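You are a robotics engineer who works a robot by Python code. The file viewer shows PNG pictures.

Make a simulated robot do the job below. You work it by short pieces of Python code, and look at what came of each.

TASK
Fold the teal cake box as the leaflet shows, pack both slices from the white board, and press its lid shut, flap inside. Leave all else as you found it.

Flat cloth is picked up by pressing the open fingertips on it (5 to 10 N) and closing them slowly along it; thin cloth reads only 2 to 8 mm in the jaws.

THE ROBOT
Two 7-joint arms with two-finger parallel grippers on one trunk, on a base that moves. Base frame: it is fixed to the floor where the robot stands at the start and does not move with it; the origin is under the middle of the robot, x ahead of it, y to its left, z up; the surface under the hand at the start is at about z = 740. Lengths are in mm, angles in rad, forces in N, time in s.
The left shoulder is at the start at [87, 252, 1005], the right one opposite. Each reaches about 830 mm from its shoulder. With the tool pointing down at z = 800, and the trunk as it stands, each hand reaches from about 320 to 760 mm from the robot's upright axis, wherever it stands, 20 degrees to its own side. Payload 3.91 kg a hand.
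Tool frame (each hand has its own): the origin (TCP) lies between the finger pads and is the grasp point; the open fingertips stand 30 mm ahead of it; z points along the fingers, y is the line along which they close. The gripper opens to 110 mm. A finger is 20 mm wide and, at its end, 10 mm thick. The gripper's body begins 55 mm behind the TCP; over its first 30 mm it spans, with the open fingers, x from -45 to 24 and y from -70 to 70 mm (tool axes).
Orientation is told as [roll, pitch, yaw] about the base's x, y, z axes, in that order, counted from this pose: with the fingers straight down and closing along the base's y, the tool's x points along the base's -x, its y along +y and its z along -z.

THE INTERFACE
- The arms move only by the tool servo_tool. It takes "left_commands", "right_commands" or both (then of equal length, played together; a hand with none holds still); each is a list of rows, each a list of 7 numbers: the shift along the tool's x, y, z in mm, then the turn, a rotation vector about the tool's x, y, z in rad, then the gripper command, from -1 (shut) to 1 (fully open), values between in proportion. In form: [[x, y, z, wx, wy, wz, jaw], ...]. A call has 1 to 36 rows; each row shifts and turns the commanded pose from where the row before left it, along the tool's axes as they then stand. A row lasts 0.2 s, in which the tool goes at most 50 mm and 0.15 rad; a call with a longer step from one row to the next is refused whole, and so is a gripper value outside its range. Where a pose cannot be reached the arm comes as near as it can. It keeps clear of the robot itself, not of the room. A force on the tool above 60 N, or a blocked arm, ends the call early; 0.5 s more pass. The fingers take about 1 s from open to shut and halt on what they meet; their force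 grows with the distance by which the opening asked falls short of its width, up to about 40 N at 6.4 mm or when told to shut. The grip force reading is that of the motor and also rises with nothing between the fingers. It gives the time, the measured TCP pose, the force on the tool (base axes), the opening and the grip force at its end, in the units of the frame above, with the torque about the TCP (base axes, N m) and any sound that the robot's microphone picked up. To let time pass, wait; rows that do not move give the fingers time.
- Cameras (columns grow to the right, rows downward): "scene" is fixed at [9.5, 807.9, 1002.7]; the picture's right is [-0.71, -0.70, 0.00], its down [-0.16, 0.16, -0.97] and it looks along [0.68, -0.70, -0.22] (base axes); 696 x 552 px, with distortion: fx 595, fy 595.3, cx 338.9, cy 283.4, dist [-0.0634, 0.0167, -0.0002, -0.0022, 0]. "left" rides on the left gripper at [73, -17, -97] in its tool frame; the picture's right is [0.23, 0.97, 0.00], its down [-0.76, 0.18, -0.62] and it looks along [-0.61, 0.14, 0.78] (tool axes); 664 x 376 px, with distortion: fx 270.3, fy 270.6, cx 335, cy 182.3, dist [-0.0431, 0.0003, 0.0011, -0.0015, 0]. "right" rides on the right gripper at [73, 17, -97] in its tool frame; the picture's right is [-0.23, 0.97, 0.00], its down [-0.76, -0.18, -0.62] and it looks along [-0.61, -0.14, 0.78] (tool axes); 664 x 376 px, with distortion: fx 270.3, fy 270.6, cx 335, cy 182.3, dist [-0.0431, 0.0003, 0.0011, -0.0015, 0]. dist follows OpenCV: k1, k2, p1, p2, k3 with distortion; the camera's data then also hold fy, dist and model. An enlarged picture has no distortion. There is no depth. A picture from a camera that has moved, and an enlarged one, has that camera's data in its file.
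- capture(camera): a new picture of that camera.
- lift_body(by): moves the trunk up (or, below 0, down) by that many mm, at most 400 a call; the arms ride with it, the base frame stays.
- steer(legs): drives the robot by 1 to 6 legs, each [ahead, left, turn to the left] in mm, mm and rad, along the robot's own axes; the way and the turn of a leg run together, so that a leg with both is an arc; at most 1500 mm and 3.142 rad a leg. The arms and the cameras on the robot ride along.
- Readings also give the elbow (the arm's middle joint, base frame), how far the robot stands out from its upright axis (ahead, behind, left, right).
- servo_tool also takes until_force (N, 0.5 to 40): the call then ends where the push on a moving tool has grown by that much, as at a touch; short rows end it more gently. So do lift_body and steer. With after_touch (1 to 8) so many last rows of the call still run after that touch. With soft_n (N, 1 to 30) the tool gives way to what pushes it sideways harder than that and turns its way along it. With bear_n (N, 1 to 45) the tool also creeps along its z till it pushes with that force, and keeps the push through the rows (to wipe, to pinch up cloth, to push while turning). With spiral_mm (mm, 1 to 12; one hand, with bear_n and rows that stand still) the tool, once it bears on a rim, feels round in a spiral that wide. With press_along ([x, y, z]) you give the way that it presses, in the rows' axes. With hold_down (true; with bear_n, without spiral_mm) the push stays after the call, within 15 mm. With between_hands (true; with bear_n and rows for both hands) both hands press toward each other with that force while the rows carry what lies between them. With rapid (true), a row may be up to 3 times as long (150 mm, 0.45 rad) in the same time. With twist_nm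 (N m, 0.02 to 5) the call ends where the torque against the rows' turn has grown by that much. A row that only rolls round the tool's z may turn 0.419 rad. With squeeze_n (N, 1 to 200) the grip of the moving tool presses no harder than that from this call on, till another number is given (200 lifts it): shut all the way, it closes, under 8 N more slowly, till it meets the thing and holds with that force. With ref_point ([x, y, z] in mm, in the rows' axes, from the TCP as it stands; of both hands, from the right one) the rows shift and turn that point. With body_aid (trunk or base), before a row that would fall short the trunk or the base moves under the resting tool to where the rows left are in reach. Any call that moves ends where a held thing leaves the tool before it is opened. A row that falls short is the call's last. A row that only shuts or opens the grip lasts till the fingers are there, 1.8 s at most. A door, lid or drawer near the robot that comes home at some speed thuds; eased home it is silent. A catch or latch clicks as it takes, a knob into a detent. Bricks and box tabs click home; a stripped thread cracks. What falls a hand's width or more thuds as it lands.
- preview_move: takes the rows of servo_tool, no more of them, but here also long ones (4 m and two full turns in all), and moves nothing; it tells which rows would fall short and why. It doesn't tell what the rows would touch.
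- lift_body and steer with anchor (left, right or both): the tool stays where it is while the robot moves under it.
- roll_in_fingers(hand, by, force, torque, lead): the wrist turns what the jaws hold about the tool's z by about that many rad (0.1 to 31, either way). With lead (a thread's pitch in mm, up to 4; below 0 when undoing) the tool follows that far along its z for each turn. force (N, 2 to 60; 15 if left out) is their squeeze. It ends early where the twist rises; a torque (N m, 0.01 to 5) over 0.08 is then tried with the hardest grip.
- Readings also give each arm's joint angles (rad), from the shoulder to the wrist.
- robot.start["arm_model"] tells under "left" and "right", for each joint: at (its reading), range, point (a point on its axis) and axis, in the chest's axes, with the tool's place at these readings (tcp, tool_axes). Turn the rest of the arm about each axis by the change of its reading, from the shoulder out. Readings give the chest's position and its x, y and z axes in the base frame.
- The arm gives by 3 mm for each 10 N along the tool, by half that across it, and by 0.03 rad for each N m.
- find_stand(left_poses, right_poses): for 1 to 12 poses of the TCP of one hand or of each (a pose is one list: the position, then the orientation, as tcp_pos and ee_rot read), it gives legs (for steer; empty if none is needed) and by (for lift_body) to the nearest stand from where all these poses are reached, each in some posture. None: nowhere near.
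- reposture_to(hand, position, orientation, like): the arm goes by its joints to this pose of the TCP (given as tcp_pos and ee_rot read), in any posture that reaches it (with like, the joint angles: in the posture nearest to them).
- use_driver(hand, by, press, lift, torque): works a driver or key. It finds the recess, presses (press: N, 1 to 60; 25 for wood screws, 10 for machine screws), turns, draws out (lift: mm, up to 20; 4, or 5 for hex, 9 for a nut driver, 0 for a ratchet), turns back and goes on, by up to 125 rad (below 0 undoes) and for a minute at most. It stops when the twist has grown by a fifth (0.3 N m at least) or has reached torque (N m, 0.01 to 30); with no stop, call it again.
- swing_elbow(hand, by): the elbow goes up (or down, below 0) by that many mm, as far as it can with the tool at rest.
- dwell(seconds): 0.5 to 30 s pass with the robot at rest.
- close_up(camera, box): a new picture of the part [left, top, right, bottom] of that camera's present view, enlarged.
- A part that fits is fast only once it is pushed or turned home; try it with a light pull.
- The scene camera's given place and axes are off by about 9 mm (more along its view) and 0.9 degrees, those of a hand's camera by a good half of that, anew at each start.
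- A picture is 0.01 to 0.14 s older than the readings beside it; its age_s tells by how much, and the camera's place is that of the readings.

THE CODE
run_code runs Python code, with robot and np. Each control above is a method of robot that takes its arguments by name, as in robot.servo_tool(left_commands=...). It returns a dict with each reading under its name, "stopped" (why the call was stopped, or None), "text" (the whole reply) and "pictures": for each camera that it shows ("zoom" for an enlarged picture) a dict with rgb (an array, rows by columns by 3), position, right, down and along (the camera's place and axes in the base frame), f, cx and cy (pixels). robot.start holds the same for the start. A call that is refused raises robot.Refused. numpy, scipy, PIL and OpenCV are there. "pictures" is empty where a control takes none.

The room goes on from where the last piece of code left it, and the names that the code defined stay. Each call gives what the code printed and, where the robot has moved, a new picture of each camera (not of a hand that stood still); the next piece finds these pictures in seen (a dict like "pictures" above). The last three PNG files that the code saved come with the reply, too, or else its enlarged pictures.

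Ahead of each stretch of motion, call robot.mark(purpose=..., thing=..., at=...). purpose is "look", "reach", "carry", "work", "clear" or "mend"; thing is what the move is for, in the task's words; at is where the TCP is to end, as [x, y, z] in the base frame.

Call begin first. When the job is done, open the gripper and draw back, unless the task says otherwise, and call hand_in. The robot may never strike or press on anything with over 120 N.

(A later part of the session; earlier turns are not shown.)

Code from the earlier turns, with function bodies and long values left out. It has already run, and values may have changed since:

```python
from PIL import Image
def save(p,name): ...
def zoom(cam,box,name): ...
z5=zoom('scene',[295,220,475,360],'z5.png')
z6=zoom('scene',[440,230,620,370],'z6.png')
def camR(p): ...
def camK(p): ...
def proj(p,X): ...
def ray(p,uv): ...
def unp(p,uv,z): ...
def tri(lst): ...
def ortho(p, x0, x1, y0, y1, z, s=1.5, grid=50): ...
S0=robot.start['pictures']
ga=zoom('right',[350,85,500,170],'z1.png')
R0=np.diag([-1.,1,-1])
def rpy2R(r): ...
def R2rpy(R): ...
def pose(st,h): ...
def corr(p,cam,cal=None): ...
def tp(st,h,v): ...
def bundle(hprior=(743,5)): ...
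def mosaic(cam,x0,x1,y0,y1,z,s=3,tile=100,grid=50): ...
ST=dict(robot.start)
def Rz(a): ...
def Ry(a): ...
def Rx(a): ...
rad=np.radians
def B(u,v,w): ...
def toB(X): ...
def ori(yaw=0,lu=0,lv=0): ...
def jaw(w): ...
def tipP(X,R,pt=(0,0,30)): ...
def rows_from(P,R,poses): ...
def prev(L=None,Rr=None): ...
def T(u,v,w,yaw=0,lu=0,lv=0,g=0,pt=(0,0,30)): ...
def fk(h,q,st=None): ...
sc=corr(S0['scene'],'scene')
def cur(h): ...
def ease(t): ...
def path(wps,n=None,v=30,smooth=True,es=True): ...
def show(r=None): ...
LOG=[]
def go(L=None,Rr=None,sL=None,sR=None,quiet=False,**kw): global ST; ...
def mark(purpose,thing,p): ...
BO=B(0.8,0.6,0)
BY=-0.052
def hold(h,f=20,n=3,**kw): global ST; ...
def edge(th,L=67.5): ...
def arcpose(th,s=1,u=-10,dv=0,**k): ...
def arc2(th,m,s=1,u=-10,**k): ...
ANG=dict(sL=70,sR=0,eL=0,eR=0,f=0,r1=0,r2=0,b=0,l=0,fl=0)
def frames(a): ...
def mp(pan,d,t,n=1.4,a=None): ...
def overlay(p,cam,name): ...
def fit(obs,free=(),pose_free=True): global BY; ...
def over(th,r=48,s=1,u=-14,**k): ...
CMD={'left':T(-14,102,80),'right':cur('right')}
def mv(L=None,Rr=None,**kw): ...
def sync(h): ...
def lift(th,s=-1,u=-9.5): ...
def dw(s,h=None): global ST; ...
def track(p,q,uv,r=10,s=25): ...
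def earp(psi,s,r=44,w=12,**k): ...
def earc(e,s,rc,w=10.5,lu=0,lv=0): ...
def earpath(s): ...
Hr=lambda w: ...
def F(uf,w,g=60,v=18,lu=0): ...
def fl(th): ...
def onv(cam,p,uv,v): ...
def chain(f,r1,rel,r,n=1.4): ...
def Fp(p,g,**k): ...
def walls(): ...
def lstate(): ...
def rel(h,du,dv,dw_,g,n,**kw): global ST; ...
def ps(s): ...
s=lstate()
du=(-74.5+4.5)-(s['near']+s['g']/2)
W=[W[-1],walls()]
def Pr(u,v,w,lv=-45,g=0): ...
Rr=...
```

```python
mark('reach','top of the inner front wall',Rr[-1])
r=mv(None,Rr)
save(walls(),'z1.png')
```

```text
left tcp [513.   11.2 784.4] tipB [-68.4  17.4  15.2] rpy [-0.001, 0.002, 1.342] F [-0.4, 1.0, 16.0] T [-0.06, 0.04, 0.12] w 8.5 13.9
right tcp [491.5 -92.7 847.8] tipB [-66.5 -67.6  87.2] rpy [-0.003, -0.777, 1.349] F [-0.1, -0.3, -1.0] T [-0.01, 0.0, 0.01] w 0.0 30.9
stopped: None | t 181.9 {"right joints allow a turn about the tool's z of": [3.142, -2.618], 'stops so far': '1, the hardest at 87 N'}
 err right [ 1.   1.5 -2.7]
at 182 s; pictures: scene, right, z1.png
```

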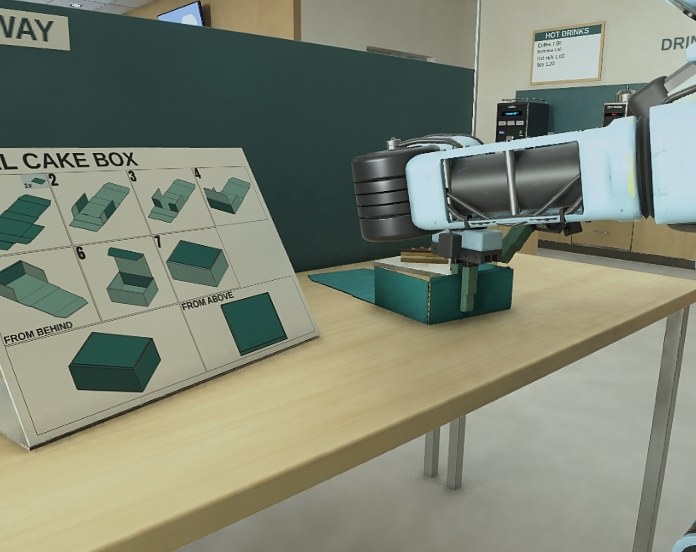

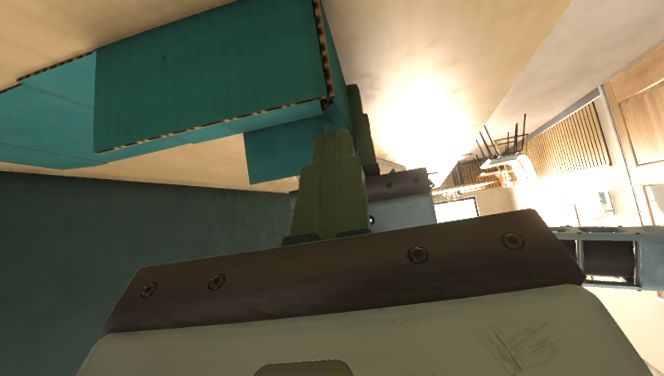

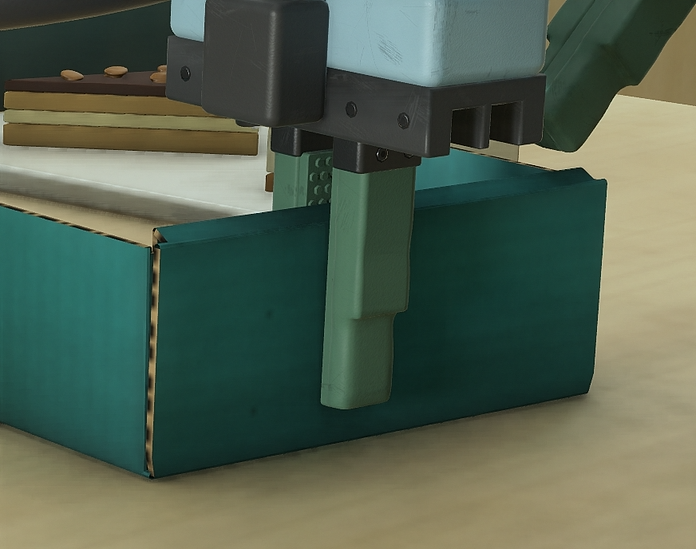

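```python
mark('work','top of the inner front wall',Pr(-66.5,-75,71))
r=rel('left',0,0,5,0,2,squeeze_n=8); ps(lstate())
dn=[float(a) for a in cur('right')[1].T@[0,0,-1]]
r=rel('right',0,0,-5,0,10,bear_n=28,press_along=dn,hold_down=True); print(r['text']); show()
save(walls(),'z1.png'); zr=zoom('right',[270,70,390,138],'z2.png')
```

```text
{'pu': -65.1, 'near': -73.7, 'w': 14.9, 'g': 8.6, 'be': 84.5, 'Fu': 1.9, 'Fw': 6.0, 'r': 61.4} 182.5 None []
clock: 184.7
left_tcp_pos: [513.0, 11.1, 783.4]
left_ee_rot: [0.002, 0.001, 1.345]
left_force: [2.4, 0.1, 2.0]
left_wrist_torque: [-0.01, -0.05, 0.07]
left_gripper_width: 9.0
left_finger_force: 9.7
left_joint angles: [2.032, 0.243, -1.475, 1.588, -1.719, 1.632, -0.463]
left_elbow: [409.1, 301.3, 958.5]
right_tcp_pos: [492.9, -93.8, 841.7]
right_ee_rot: [-0.022, -0.81, 1.361]
right_force: [-0.1, 0.1, 28.9]
right_still pressing with: 28
right_wrist_torque: [0.46, -0.04, 0.04]
right_gripper_width: 0.0
right_finger_force: 31.5
right_joint angles: [1.676, 0.845, -1.063, 2.075, 1.51, -1.031, -0.265]
right_elbow: [302.4, -483.0, 900.7]
right joints allow a turn about the tool's z of: [3.316, -2.618]
trunk travel left (down, up): [-266.0, 248.0]
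robot x, y, heading: [-0.8, -2.6, 0.004]
stands out: [572.0, 321.0, 365.0, 558.0]
chest position: [69.2, -0.8, 1018.0]
chest axes: [[0.8162, -0.0001, -0.5777], [0.0, 1.0, -0.0003], [0.5777, 0.0003, 0.8162]]
stops so far: 1, the hardest at 87 N
left tcp [513.   11.1 783.4] tipB [-68.5  17.3  14.2] rpy [0.002, 0.001, 1.345] F [2.4, 0.1, 2.0] T [-0.01, -0.05, 0.07] w 9.0 9.7
right tcp [492.9 -93.8 841.7] tipB [-64.5 -67.7  81.8] rpy [-0.022, -0.81, 1.361] F [-0.1, 0.1, 28.9] T [0.46, -0.04, 0.04] w 0.0 31.5
stopped: None | t 184.7 {'right_still pressing with': 28, "right joints allow a turn about the tool's z of": [3.316, -2.618], 'stops so far': '1, the hardest at 87 N'}
at 185 s; pictures: scene, right, z1.png, z2.png
```

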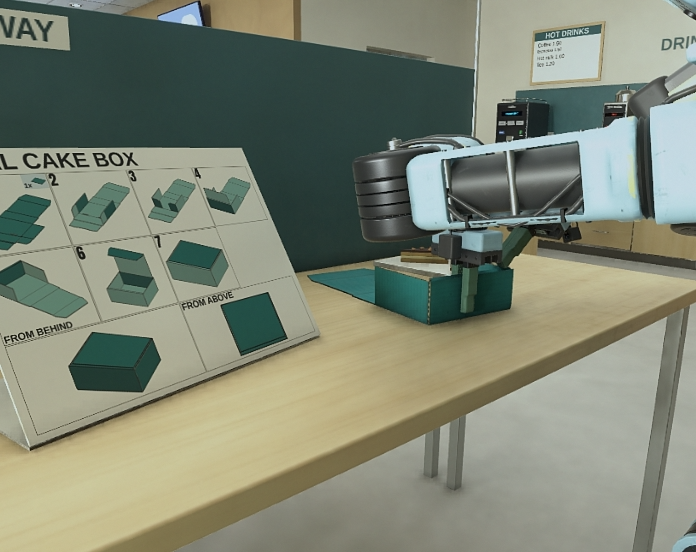

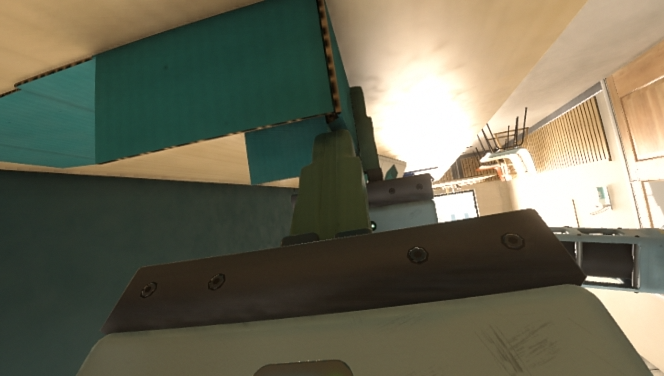

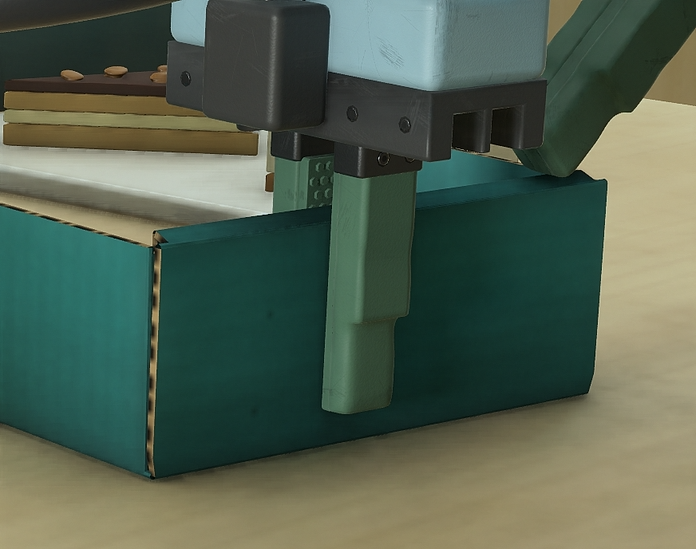

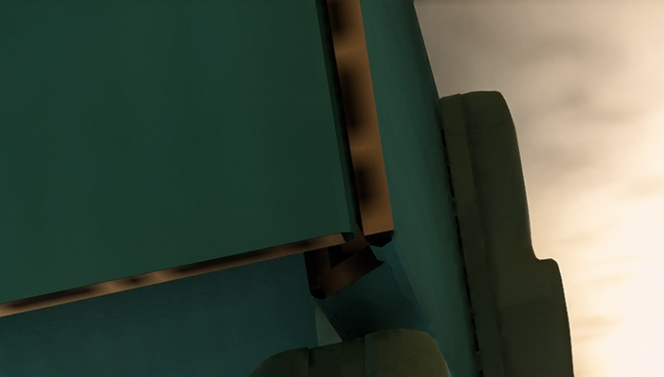

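```python
def bright(p,name,g=0.5,k=1.0):
    a=p['rgb'].astype(float); a=np.clip(a/np.percentile(a,99)*k,0,1)**g; Image.fromarray((a*255).astype(np.uint8)).save(name)
dw(2); print(toB(cur('right')[0]).round(1),ST['left_gripper_width'],[l for l in ST['text'].split('\n') if 'sound' in l or 'hear' in l or 'click' in l])
za=zoom('left',[300,0,400,57],'z1.png'); bright(za,'z1.png')
zc=zoom('scene',[410,265,450,297],'z2.png'); bright(zc,'z2.png',0.7)
q=corr(za,'left')
print([proj(q,B(u,v,2.6)).round() for u,v in [(-63.1,-32),(-67.6,-32),(-63.1,-50)]])
```

```text
dwell 187.9 {'left_force': [2.6, -0.7, 0.2], 'left_mean force': [2.5, -0.44, 0.41], 'right_force': [0.9, 0.2, 27.2], 'right_mean force': [-0.14, 0.75, 27.4]} []
[-65.4 -88.7 100.1] 9.4 []
[array([335., 102.]), array([399., 119.]), array([ 410., -237.])]
at 188 s; pictures: scene, z1.png, z2.png
```

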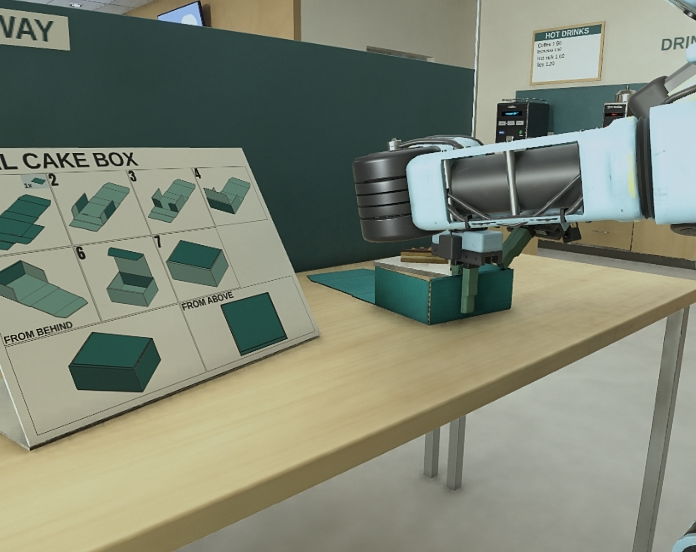

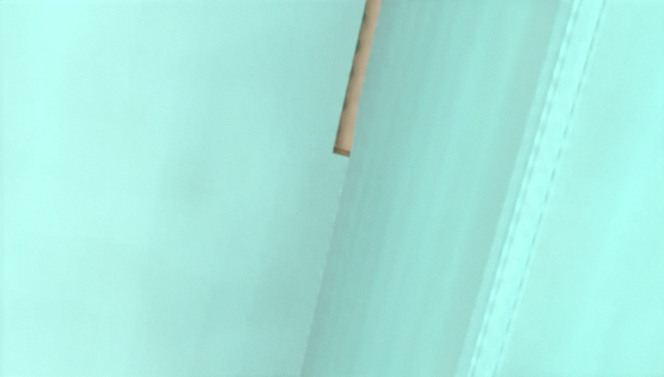

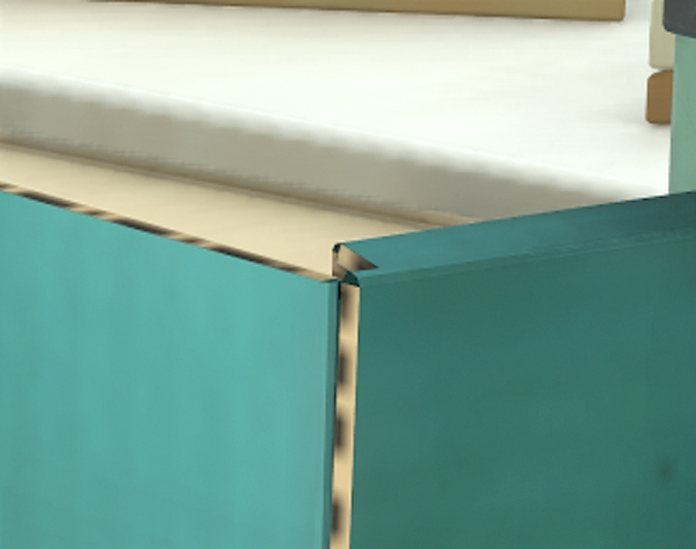

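```python
STD=set(LOG[0].keys())|set(robot.start.keys())
def extra(r=None):
    r=r or ST; return {k:v for k,v in r.items() if k not in STD and 'mean force' not in k and k!='stops so far'}
print(extra())
for k in range(3):
    dw(1.5,'right'); print(toB(cur('right')[0]).round(1),ST['left_gripper_width'],extra())
zc=zoom('scene',[410,265,450,297],'z2.png'); bright(zc,'z2.png',0.7)
zr=zoom('right',[270,70,390,138],'z1.png'); bright(zr,'z1.png',0.5)
```

```text
{'right_still pressing with': 28}
dwell 189.4 {'right_force': [0.3, -0.1, 26.2], 'right_mean force': [0.32, 0.3, 26.85]} []
[-65.4 -88.7  99.9] 9.4 {'right_still pressing with': 28}
dwell 190.9 {'right_force': [0.0, -0.8, 26.9], 'right_mean force': [0.36, -0.52, 27.4]} [('heard', 'click, click')]
[-65.5 -88.6  99.8] 9.4 {'right_still pressing with': 28, 'heard': 'click, click'}
dwell 192.4 {'right_force': [-0.5, -1.2, 26.9], 'right_mean force': [0.16, -0.13, 27.44]} []
[-65.6 -88.6  99.8] 9.4 {'right_still pressing with': 28}
at 192 s; pictures: scene, z2.png, z1.png
```

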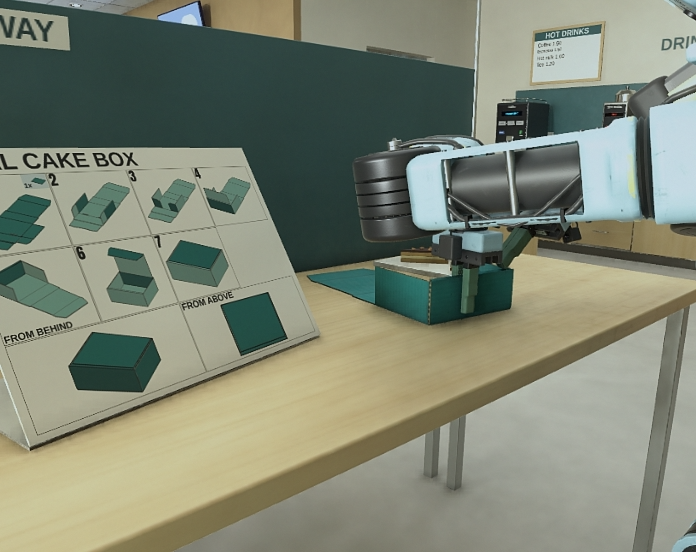

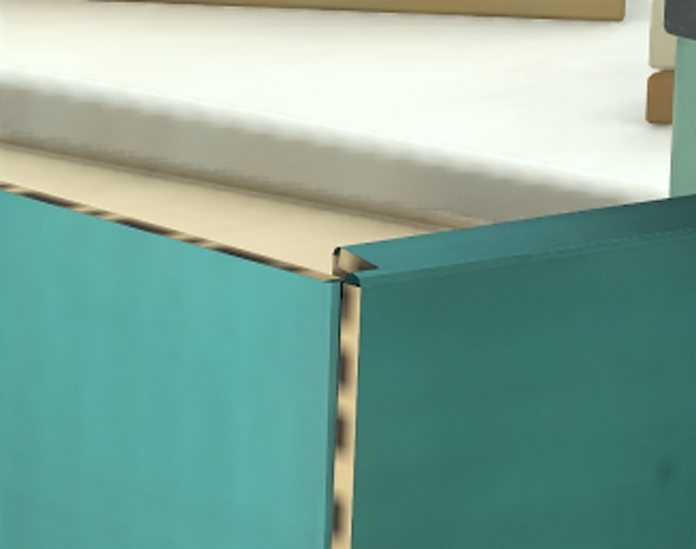

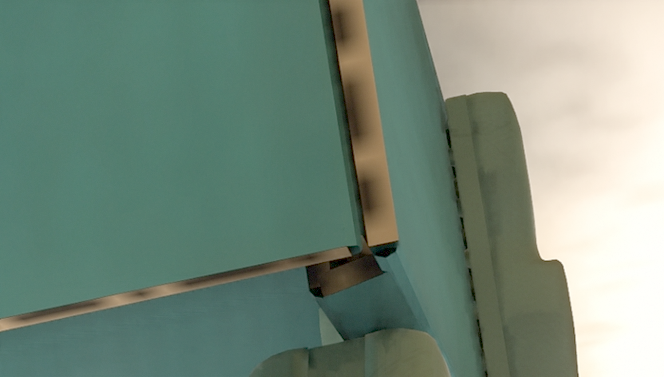

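```python
r=rel('left',0,0,0,26,3); print(extra(),toB(cur('right')[0]).round(1))
for k in range(3):
    dw(2,'right'); print(toB(cur('right')[0]).round(1),extra())
zc=zoom('scene',[410,265,450,297],'z2.png'); bright(zc,'z2.png',0.7)
zr=zoom('right',[270,70,390,138],'z1.png'); bright(zr,'z1.png',0.5)
zs=zoom('scene',[370,230,510,290],'z3.png')
```

```text
{'right_still pressing with': 28} [-64.1 -89.8 100.5]
dwell 195.7 {'right_force': [0.0, -0.3, 25.9], 'right_mean force': [0.13, -0.14, 26.4]} []
[-64.3 -89.7 100.4] {'right_still pressing with': 28}
dwell 197.7 {'right_force': [-0.4, 0.7, 26.1], 'right_mean force': [0.31, -0.32, 26.37]} []
[-64.2 -89.7 100.3] {'right_still pressing with': 28}
dwell 199.7 {'right_force': [-0.4, 1.0, 25.3], 'right_mean force': [0.34, -0.17, 26.34]} []
[-64.2 -89.7 100.3] {'right_still pressing with': 28}
at 200 s; pictures: scene, left, z2.png, z1.png, z3.png
```

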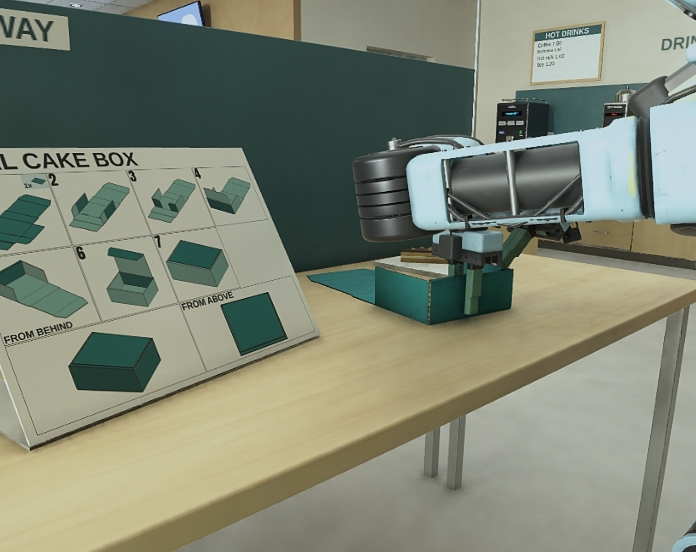

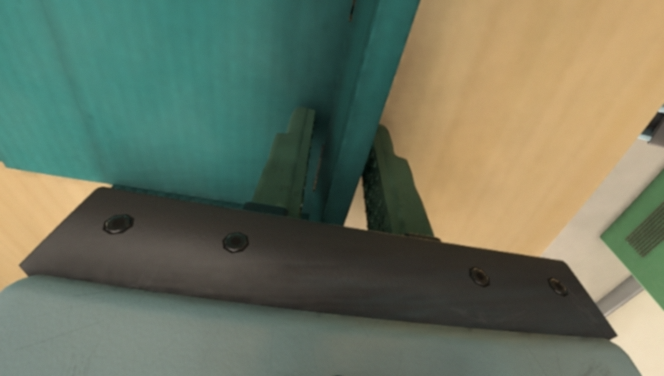

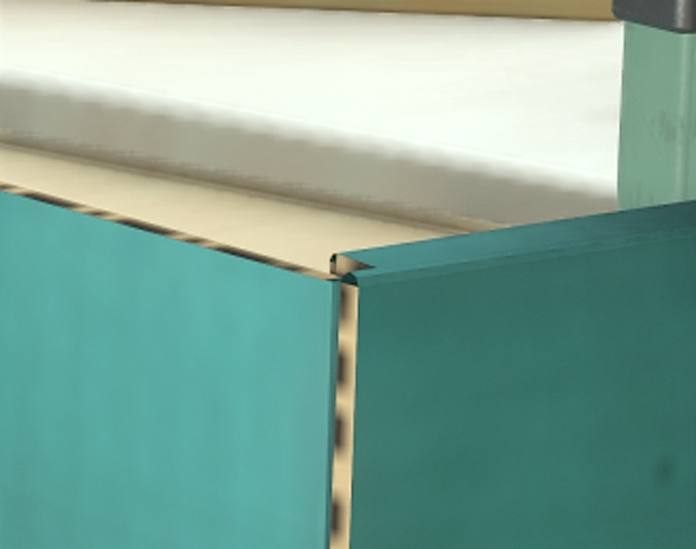

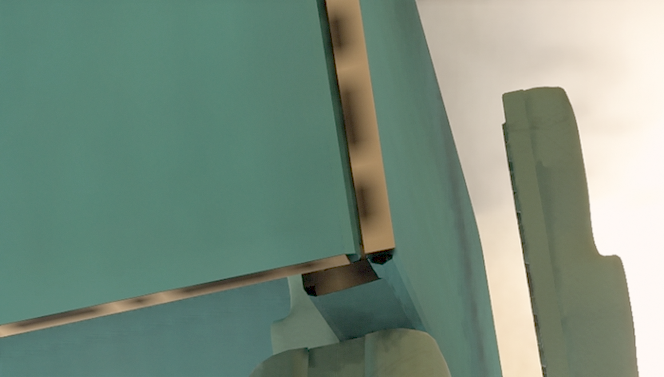

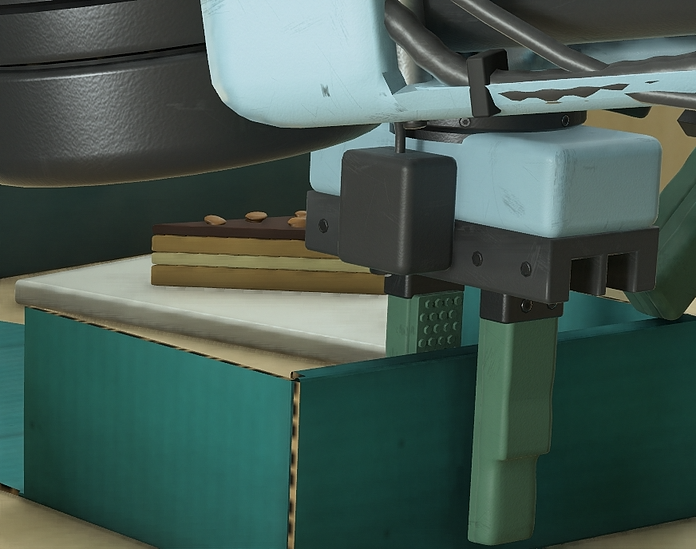

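```python
s5,s6=corr(z5,'scene'),corr(z6,'scene'); r0=corr(S0['right'],'right')
print('board corner top',tri([(s6,(106,194)),(corr(ga,'right'),(131,316))]))
print('pink tip top',tri([(s6,(40,98)),(r0,(363,229))]),'bottom',tri([(s6,(38,163)),(r0,(361,206))]))
print('pink corner top',tri([(s6,(220,92)),(r0,(273,202))]),'bottom',tri([(s6,(216,158)),(r0,(277,182))]))
print('brown tip bottom',unp(s5,(407,166),751),'corner',unp(s5,(590,174),751))
print('partition',unp(s5,(2,209),739),unp(s5,(300,160),739),unp(s5,(660,101),739))
print('board far',unp(s5,(301,181),739),'flap edge',B(337,0,0),B(337,-73,0),B(337,73,0))
def pl(p): return [*map(float,p[0]),*map(float,R2rpy(p[1]))]
down=lambda x,y,z,yw: (np.array([x,y,z],float),Rz(rad(yw))@R0,60)
print(robot.find_stand(left_poses=[pl(cur('left'))],right_poses=[pl(T(352,0,0)),pl(down(800,-290,785,60)),pl(T(0,-45,5,yaw=0)),pl(T(-45,-50,72)),pl(T(90,0,170))])['text'])
def sh(p,d,dy=0,dz=0): return (p[0]-[d,dy,dz],p[1],p[2])
for d in [150,180,210,240]:
    print(d,prev([sh(cur('left'),d)])['text'][:150],'|',prev(None,[T(-60,-150,120,yaw=60),sh(T(352,0,30),d),sh(T(352,0,0),d)])['text'][:150])
```

```text
board corner top (array([ 642.68993973, -208.38325969,  748.66785261]), [array([1.5, 1.1]), array([2. , 3.3])])
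pink tip top (array([ 710.78871016, -242.65410567,  788.19308541]), [array([0.7, 0.8]), array([0.2, 0.5])]) bottom (array([ 709.64832008, -242.0639657 ,  751.12065461]), [array([0.8, 0.7]), array([0.2, 0.4])])
pink corner top (array([ 646.16796597, -327.49835916,  789.54438846]), [array([1.3, 0.8]), array([0.5, 0.7])]) bottom (array([ 648.82506319, -331.40215461,  750.61719778]), [array([0.3, 0.2]), array([0.1, 0.1])])
brown tip bottom [ 849.08045318 -246.70772797  751.        ] corner [ 758.42482222 -304.66940863  751.        ]
partition [965.77868813 -28.11102738 739.        ] [ 948.80116788 -263.57790221  739.        ] [ 921.6144398  -632.87379506  739.        ]
board far [ 902.62553613 -212.22005698  739.        ] flap edge [904.65626278 -95.00933935 739.2       ] [ 888.59429031 -166.22038513  739.2       ] [920.71823526 -23.79829358 739.2       ]
legs: [[300.0, -75.0, 0.0], [0.0, 0.0, 0.262]]
by: 100.0
150 every row is in reach | right hand would fall short: row 2, 3 (row 2: the arm is stretched; short by 63.0 mm and 0.227 rad; no clear posture reaches the last pose from here; 
180 every row is in reach | right hand would fall short: row 2, 3 (row 2: the arm is stretched; short by 32.0 mm and 0.122 rad; the last pose is in reach with the trunk moved by 
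210 every row is in reach | right hand would fall short: row 3 (row 3: the arm is stretched; short by 20.0 mm and 0.0 rad; the last pose is in reach with the trunk moved by -50.0
240 every row is in reach | every row is in reach
at 200 s; pictures: scene
```

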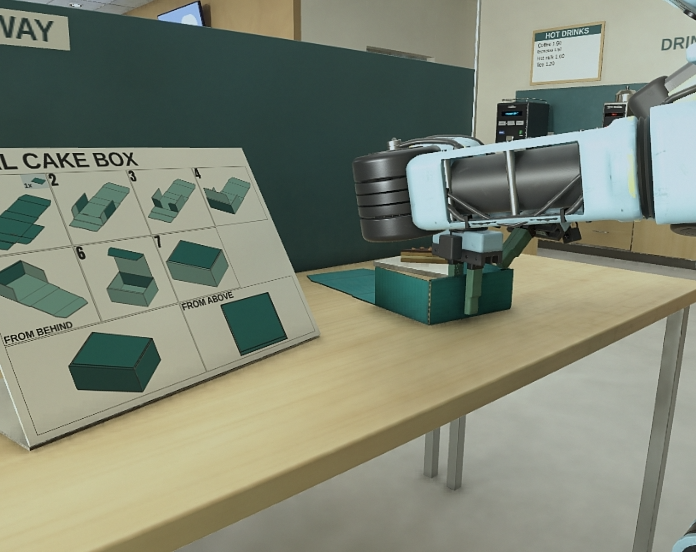

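```python
Lh=cur('left')
for d in [240,255]:
    seqs={'flap':[T(-60,-170,120,yaw=60),sh(T(352,0,30),d),sh(T(352,0,0),d),sh(T(235,0,20),d)],
     'lid':[T(-60,-170,120,yaw=60),sh(T(290,0,0),d),sh(T(190,0,125),d),sh(T(100,0,160),d)],
     'place':[T(-60,-170,120,yaw=60),sh(T(10,-45,100,yaw=90,g=70),d),sh(T(10,-45,8,yaw=90,g=70),d)]}
    for k,s in seqs.items(): print(d,k,prev([sh(Lh,d)]*len(s),s)['text'][:230])
    for yw in (0,45,90):
        s=[T(-60,-170,120,yaw=60),sh(T(100,-50,160,yaw=yw),d),sh(T(-20,-50,130,yaw=yw),d),sh(T(-45,-50,72,yaw=yw),d)]
        print(d,'close',yw,prev([sh(T(-78,75,72,yaw=0,lv=20),d)]*len(s),s)['text'][:230])
print(prev([(Lh[0]-[125,0,0],Lh[1],0)])['text'])
```

```text
240 flap every row is in reach
240 lid every row is in reach
240 place every row is in reach
240 close 0 left hand would fall short: row 1, 2, 3, 4 (row 1: joint 4 at its end (1 is at the shoulder); short by 26.0 mm and 0.157 rad; the last pose is in reach with the trunk moved by 100.0 mm; with body_aid the robot looks for a place fr
240 close 45 left hand would fall short: row 1, 2, 3, 4 (row 1: joint 4 at its end (1 is at the shoulder); short by 26.0 mm and 0.157 rad; the last pose is in reach with the trunk moved by 100.0 mm; with body_aid the robot looks for a place fr
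240 close 90 left hand would fall short: row 1, 2, 3, 4 (row 1: joint 4 at its end (1 is at the shoulder); short by 26.0 mm and 0.157 rad; the last pose is in reach with the trunk moved by 100.0 mm; with body_aid the robot looks for a place fr
255 flap every row is in reach
255 lid every row is in reach
255 place every row is in reach
255 close 0 left hand would fall short: row 1, 2, 3, 4 (row 1: joint 4 at its end (1 is at the shoulder); short by 41.0 mm and 0.244 rad; the last pose is in reach with the trunk moved by 150.0 mm; with body_aid the robot looks for a place fr
255 close 45 left hand would fall short: row 1, 2, 3, 4 (row 1: joint 4 at its end (1 is at the shoulder); short by 41.0 mm and 0.244 rad; the last pose is in reach with the trunk moved by 150.0 mm; with body_aid the robot looks for a place fr
255 close 90 left hand would fall short: row 1, 2, 3, 4 (row 1: joint 4 at its end (1 is at the shoulder); short by 41.0 mm and 0.244 rad; the last pose is in reach with the trunk moved by 150.0 mm; with body_aid the robot looks for a place fr
every row is in reach
at 200 s; pictures: scene
```

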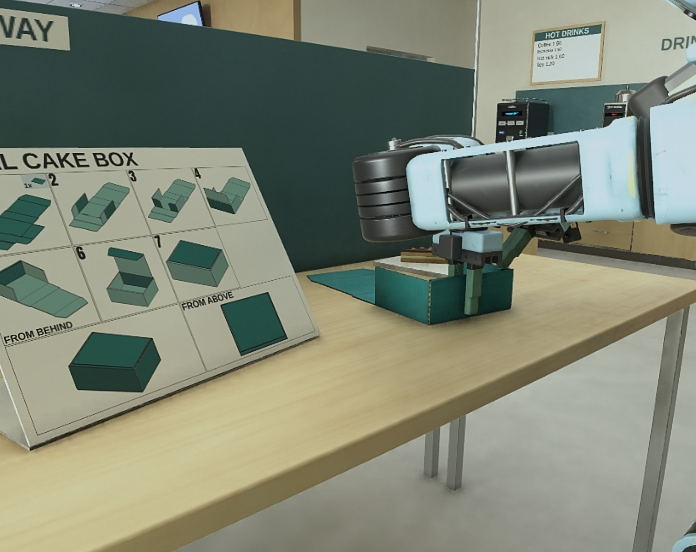

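```python
def sync(h):
    P,R,w=cur(h); Fw=np.array(ST.get(h+'_mean force',ST[h+'_force']))
    if np.linalg.norm(Fw)<1.2: Fw=Fw*0
    CMD[h]=(P-R@((R.T@Fw)*[.15,.15,.3])-Fw*[.15,.15,.25],R,w); return toB(CMD[h][0]+R@[0,0,30]).round(1)
print(sync('right'),sync('left'))
Rend=T(352,0,55,yaw=90); Rend=(Rend[0]-[65+178,0,0],Rend[1],0)
Rr=path([CMD['right'],Pr(-64,-76,88),Pr(10,-80,98,-38),T(75,-60,92,yaw=90,lv=-14),Rend],n=13)
Lc=(CMD['left'][0],CMD['left'][1],0); Le=(Lc[0]-[65,0,0],Lc[1],0)
L=[CMD['left']]*3+[Lc]*4+path([Lc,Le],n=6)
print(prev(L,Rr)['text'],toB(Rend[0]))
mark('carry','teal cake box',Le)
r=mv(L,Rr,squeeze_n=15); print(extra())
zb=zoom('scene',[400,240,560,366],'z1.png')
```

```text
[-63.9 -66.   67.1] [-70.4  17.8  12.2]
every row is in reach [114.95501201 -53.4665659   85.        ]
left tcp [445.3  13.3 783.1] tipB [-135.     4.6   13.9] rpy [0.001, 0.0, 1.338] F [-1.0, 0.1, 0.3] T [0.01, 0.03, -0.02] w 9.4 24.1
right tcp [673.9 -99.7 817.4] tipB [112.6 -56.2  48.2] rpy [0.012, 0.028, 1.349] F [0.0, -1.1, 0.0] T [-0.03, 0.0, 0.0] w 0.0 31.3
stopped: None | t 203.4 {"left joints allow a turn about the tool's z of": [2.618, -3.316], "right joints allow a turn about the tool's z of": [3.665, -2.269], 'stops so far': '1, the hardest at 87 N'}
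 err left [-1.2  1.2  1.7]
 err right [-2.  -1.9 -6.8]
{}
at 203 s; pictures: scene, right, left, z1.png
```

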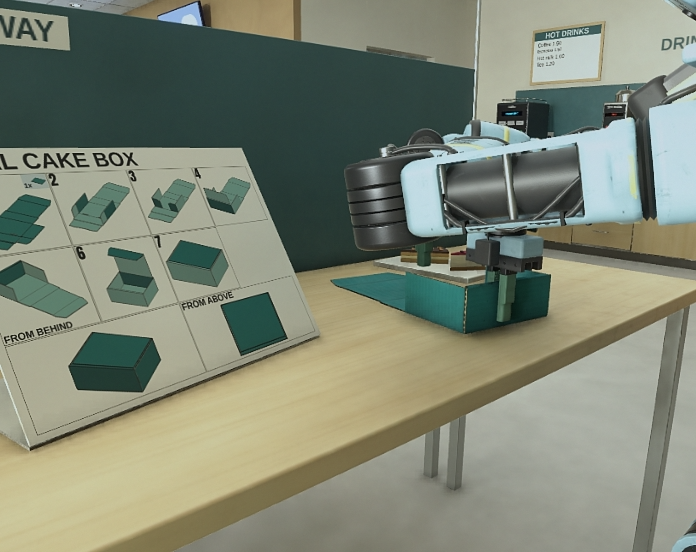

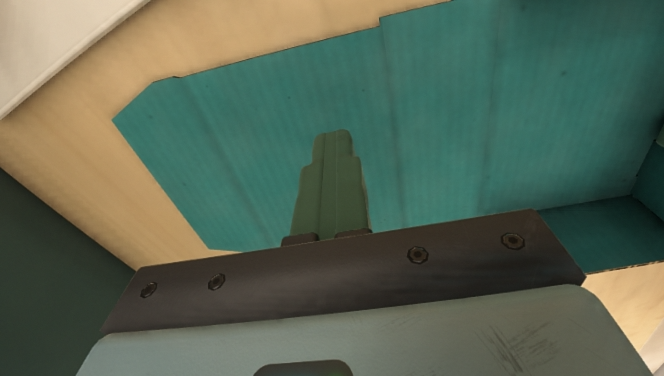

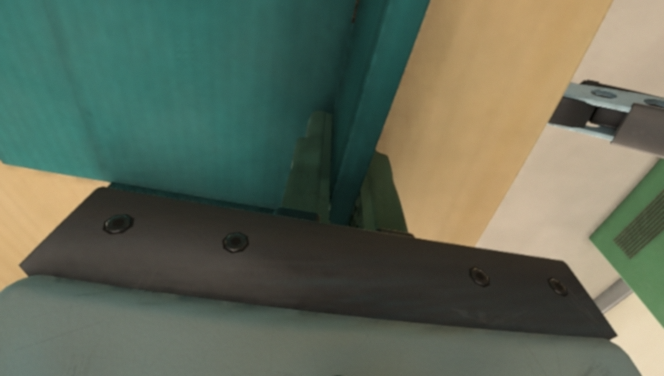

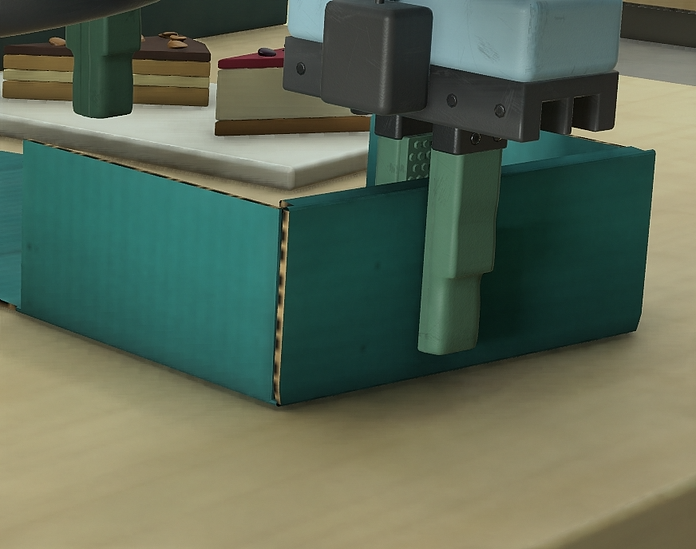

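```python
za=zoom('right',[100,0,400,170],'z1.png'); SR=seen['right']
mark('reach','flap of the cake box',(cur('right')[0]+[178,0,0],))
r=robot.steer(legs=[[178,0,0]],anchor='left'); ST=r; LOG.append(r); show(); print(r['robot x, y, heading'],r['left_elbow'],r['left_joint angles'],r['right_joint angles'])
zc=zoom('right',[260,0,560,170],'z2.png')
zb=zoom('scene',[310,235,570,440],'z3.png')
```

```text
left tcp [447.9  12.8 782.5] tipB [-132.3    4.7   13.3] rpy [0.001, 0.0, 1.336] F [-0.3, 0.5, 0.6] T [-0.01, -0.01, -0.01] w 9.4 24.3
right tcp [852.4 -98.9 817.4] tipB [286.5 -16.1  48.2] rpy [0.012, 0.028, 1.349] F [0.5, -0.4, 0.6] T [-0.04, 0.01, -0.01] w 0.0 31.1
stopped: None | t 207.7 {'stops so far': '1, the hardest at 87 N'}
[181.3, -0.6, -0.002] [589.9, 278.4, 930.1] [1.951, 0.185, -1.536, 2.351, -1.742, 1.726, 0.346] [2.121, 0.124, -1.393, 0.815, 1.396, -1.677, -0.67]
at 208 s; pictures: scene, right, z1.png, z2.png, z3.png
```

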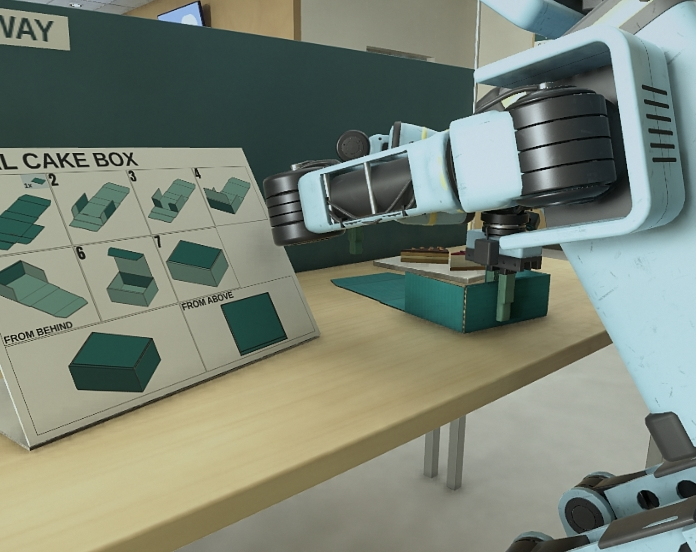

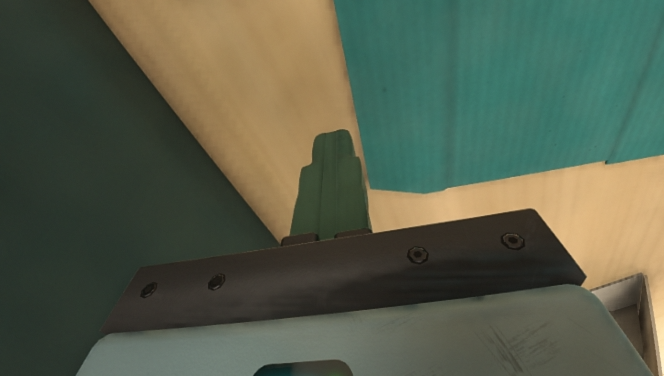

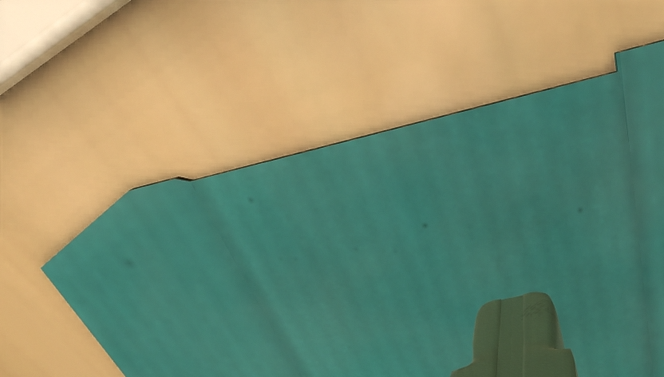

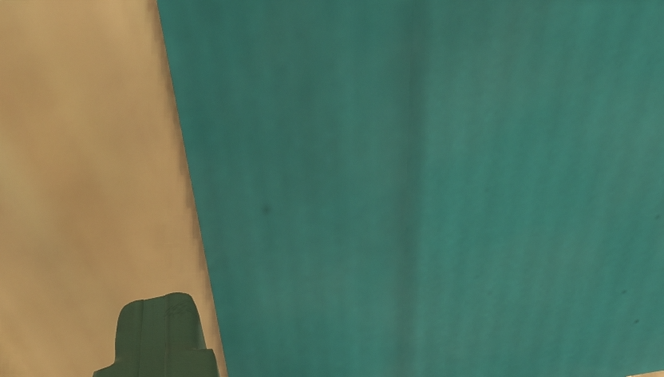

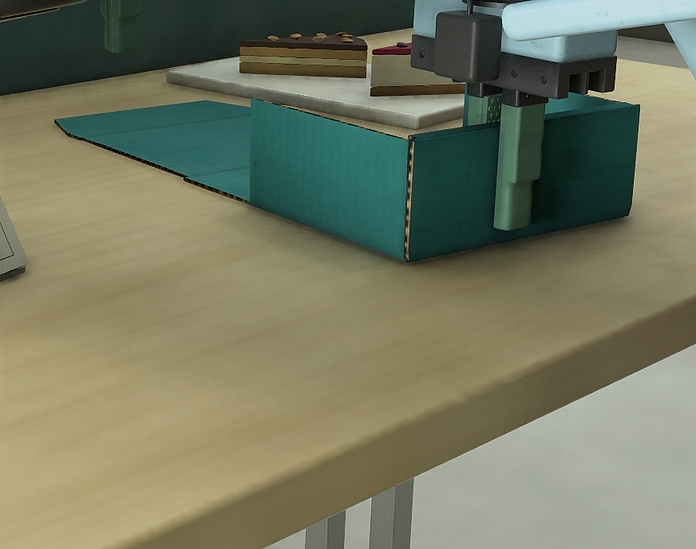

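```python
ANG.update(sL=90,sR=90,eL=90,eR=90,f=90,r1=85,r2=95,b=0,l=0,fl=0)
BO[0]-=65; HT=741.7
S2=seen['right']
fit([('scene',zb,(183,177),('b',69,91)),('scene',zb,(251,99),('sL',67.5,68.5,-1.4)),('scene',zb,(414,140),('f',68,92.5,-1.4)),('scene',zb,(640,106),('f',68,-92.5,-1.4)),
('right',S2,(606,165),('b',69,91)),('right',za,(616,53),('b',69,-91))])
for n,p,uv in [('flapRtip',za,(42,268)),('shoulderR far',za,(132,189)),('shoulderR near',za,(178,178)),('lidR end',za,(191,181)),('lidR start',za,(617,71)),('flapLtip',S2,(369,188)),('shoulderL far',S2,(425,193)),('shoulderL near',S2,(444,190)),('lidL end',S2,(448,187)),('edge',zc,(158,2)),('edge',zc,(227,370)),('crease',zc,(428,5)),('crease',zc,(417,370))]:
    print(n,toB(unp(corr(p,'right'),uv,HT)).round(1))
print('partition',unp(corr(S2,'right'),(91,2),739),unp(corr(S2,'right'),(278,238),739))
c0=np.array([599,249,742.]); dd=np.array([0.99,0.136,0]); nn=np.array([-0.136,0.99,0]); rr_=ray(sc,(242,148)); top=sc['position']+rr_*((c0-sc['position'])@nn)/(rr_@nn)
up=(top-c0)/np.linalg.norm(top-c0); LN=np.cross(nn,up); LN*=-np.sign(LN[0])
print('leaflet top',top,'elbow dist',(np.array(ST['left_elbow'])-c0)@LN)
show()
```

```text
BO [510.4 -20.5 739.2] BY -0.2377 {} res mm [ 1.2 -0.4  0.9 -0.  -0.1  1.9 -0.3  1.1 -0.6  1.  -0.4 -0.2]
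flapRtip [334.3 -70.8   2.5]
shoulderR far [289.3 -87.1   2.5]
shoulderR near [273.8 -87.    2.5]
lidR end [270.4 -85.4   2.5]
lidR start [140.9 -86.5   2.5]
flapLtip [338.3  70.6   2.5]
shoulderL far [292.1  86.6   2.5]
shoulderL near [276.   86.9   2.5]
lidL end [272.7  84.3   2.5]
edge [337.9 -68.5   2.5]
edge [337.6  48.8   2.5]
crease [269.6 -52.6   2.5]
crease [266.7  64.9   2.5]
partition [ 948.01491637 -227.61051877  739.        ] [960.82147337 -10.93286865 739.        ]
leaflet top [ 745.26472443  269.09293184 1004.43052221] elbow dist 96.53041000605103
left tcp [447.9  12.8 782.5] tipB [-68.6  17.7  13.3] rpy [0.001, 0.0, 1.336] F [-0.3, 0.5, 0.6] T [-0.01, -0.01, -0.01] w 9.4 24.3
right tcp [852.4 -98.9 817.4] tipB [350.5   3.5  48.2] rpy [0.012, 0.028, 1.349] F [0.5, -0.4, 0.6] T [-0.04, 0.01, -0.01] w 0.0 31.1
stopped: None | t 207.7 {'stops so far': '1, the hardest at 87 N'}
at 208 s; pictures: none, as the robot has not moved
```

```python
sync('right'); sync('left')
def G(uf,w,v=10,g=0,lu=0,lv=0):
    "right hand, yaw 90, closed; uf,w: near tip edge"
    R=ori(90,lu,lv); s=-np.sign((Rz(BY).T@R[:,1])[0])
    return (tipP(B(uf,v,w),R,(0,s*(g/2+9.7),30)),R,g)
A=path([CMD['right'],G(343,4)],n=4)
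print(prev(None,A+[G(343,-3)])['text'])
mark('reach','flap of the cake box',G(338,0))
r=mv(None,A)
r=mv(None,path([CMD['right'],G(342.5,-4)],n=4,es=False),until_force=2)
print(sync('right'))
zc=zoom('right',[260,60,500,196],'z2.png')
```

```text
every row is in reach
left tcp [448.   12.8 782.4] tipB [-68.5  17.7  13.2] rpy [0.001, 0.0, 1.338] F [-0.1, -0.6, 0.3] T [-0.01, 0.01, -0.01] w 9.4 23.9
right tcp [857.2 -93.6 774.1] tipB [354.3  10.7   4.9] rpy [0.001, 0.0, 1.33] F [0.0, 0.1, 0.4] T [0.02, -0.01, 0.02] w 0.0 30.5
stopped: None | t 208.9 {"right joints allow a turn about the tool's z of": [3.665, -2.269], 'stops so far': '1, the hardest at 87 N'}
 err right [1.6 0.7 0.9]
left tcp [448.   12.8 782.4] tipB [-68.5  17.7  13.2] rpy [0.001, 0.0, 1.338] F [-0.3, 0.4, 0.0] T [-0.02, 0.03, -0.05] w 9.4 24.3
right tcp [855.8 -95.1 769. ] tipB [353.3   8.9  -0.2] rpy [0.001, 0.0, 1.33] F [0.2, 0.2, 1.0] T [-0.02, 0.0, 0.0] w 0.0 31.6
stopped: stopped in row 4 (right hand): the force on the tool changed by as much as was asked; the commanded pose now lies on the row's line, as far along as the tool got | t 210.1 {"right joints allow a turn about the tool's z of": [3.665, -2.269], 'stops so far': '1, the hardest at 87 N', 'stopped in row 4 (right hand)': "the force on the tool changed by as much as was asked; the commanded pose now lies on the row's line, as far along as the tool got"}
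[353.3   8.9  -0.2]
at 210 s; pictures: scene, right, z2.png
```

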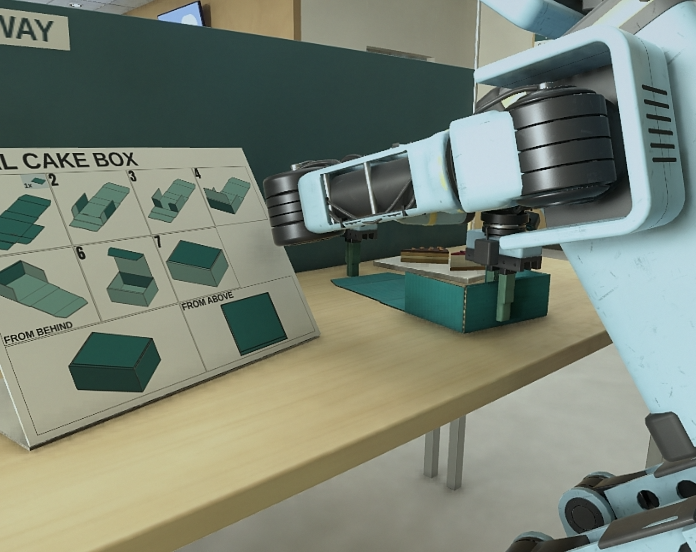

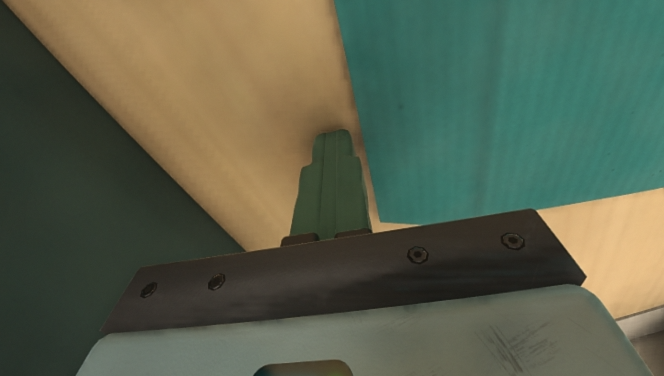

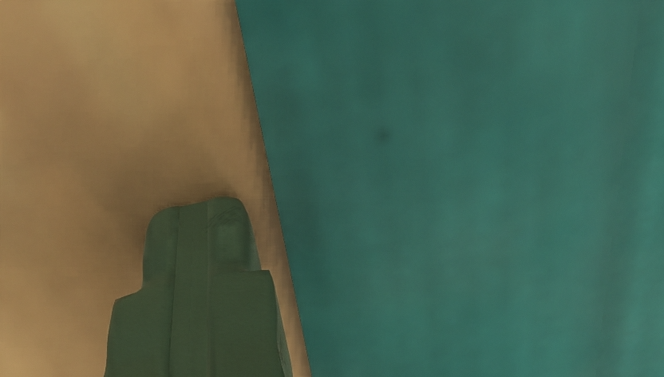

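```python
es=[toB(unp(corr(zc,'right'),uv,HT+1.5))[0] for uv in [(237,2),(277,200),(311,372)]]; print(np.round(es,1))
E=float(np.mean(es)); HF=271.5
def gl(th):
    a=rad(th); Rc=(E-HF)+1.6-(5+th/120.); return G(HF+Rc*np.cos(a)-1.6,Rc*np.sin(a)-0.2)
A=[G(E+1,0),G(E-4,0)]+[gl(t) for t in [2,8,16,26,36,46,56,66,76]]+[G(HF+4,56)]
mark('work','flap of the cake box',A[-1])
r=mv(None,A,until_force=22)
zb=zoom('scene',[320,220,450,323],'z1.png')
```

```text
[339.  338.8 338.8]
left tcp [447.2  12.  782.3] tipB [-69.1  16.8  13.1] rpy [0.002, 0.0, 1.336] F [-3.0, 0.4, -0.2] T [0.03, 0.03, -0.09] w 9.4 24.2
right tcp [788.4 -77.6 828.3] tipB [283.7   9.9  59.1] rpy [-0.002, 0.003, 1.335] F [2.0, -0.4, 0.9] T [-0.01, -0.01, 0.0] w 0.0 30.8
stopped: None | t 214.9 {"right joints allow a turn about the tool's z of": [3.491, -2.618], 'stops so far': '1, the hardest at 87 N'}
 err right [-1.5  0.   3.1]
at 215 s; pictures: scene, right, z1.png
```

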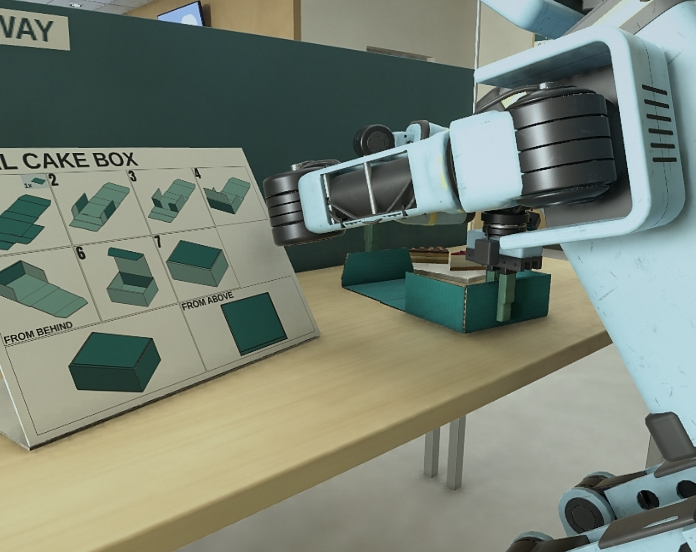

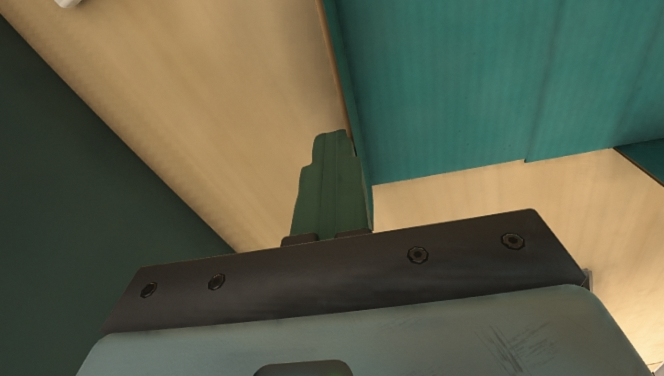

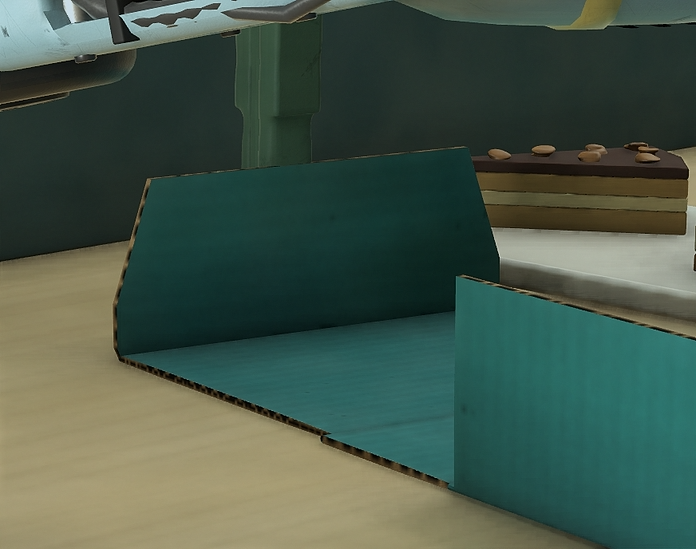

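```python
print(sync('right'))
def gov(th,r=56):
    a=rad(th); return G(HF-1+r*np.cos(a)+1.4*np.sin(a)-0.4,1.4+r*np.sin(a)-1.4*np.cos(a)-1.0)
A=[gov(t) for t in [98,112,126,139,149,155]]
mark('work','flap of the cake box',A[-1])
r=mv(None,A,until_force=12)
dw(6,'right')
def Wp(x,y,z,yaw,g): return (np.array([x,y,z],float),Rz(rad(yaw))@R0,g)
if not r['stopped']:
    A=[gov(t) for t in [145,128,112]]+[G(262,66),G(262,82,v=0)]
    A+=path([A[-1],Wp(778,-180,868,62,50),Wp(800,-295,850,49,85)],n=8,es=False)
    print(prev(None,A)['text'])
    mark('reach','brown cake slice',Wp(803,-297,785,49,85))
    r=mv(None,A)
zb=zoom('scene',[320,220,450,323],'z1.png')
```

```text
[283.1   9.9  58.6]
left tcp [447.7  12.  782.3] tipB [-68.6  16.9  13.1] rpy [0.002, 0.0, 1.338] F [-1.7, -0.1, 0.1] T [0.06, 0.06, 0.01] w 9.4 24.4
right tcp [737.9 -65.9 794.3] tipB [231.9   9.3  25.1] rpy [-0.002, 0.005, 1.335] F [2.0, -0.2, 0.9] T [0.02, -0.04, 0.01] w 0.0 30.7
stopped: None | t 217.9 {"right joints allow a turn about the tool's z of": [3.316, -2.793], 'stops so far': '1, the hardest at 87 N'}
 err right [ 2.2 -0.5 -0.2]
dwell 223.9 {'right_force': [1.9, 0.6, 0.4], 'right_mean force': [1.0, 0.21, 1.02]} []
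every row is in reach
left tcp [447.7  12.4 781.5] tipB [-68.7  17.3  12.3] rpy [0.001, 0.0, 1.338] F [-0.1, 0.7, -0.7] T [0.02, 0.01, -0.03] w 9.4 24.1
right tcp [ 799.2 -293.5  847.6] tipB [ 344.9 -197.    78.4] rpy [0.005, -0.006, 0.855] F [0.5, 1.0, 0.1] T [-0.02, 0.02, 0.0] w 85.5 0.1
stopped: None | t 226.9 {"right joints allow a turn about the tool's z of": [3.316, -2.618], 'stops so far': '1, the hardest at 87 N'}
 err right [-1.1  1.3 -2.4]
at 227 s; pictures: scene, right, z1.png
```

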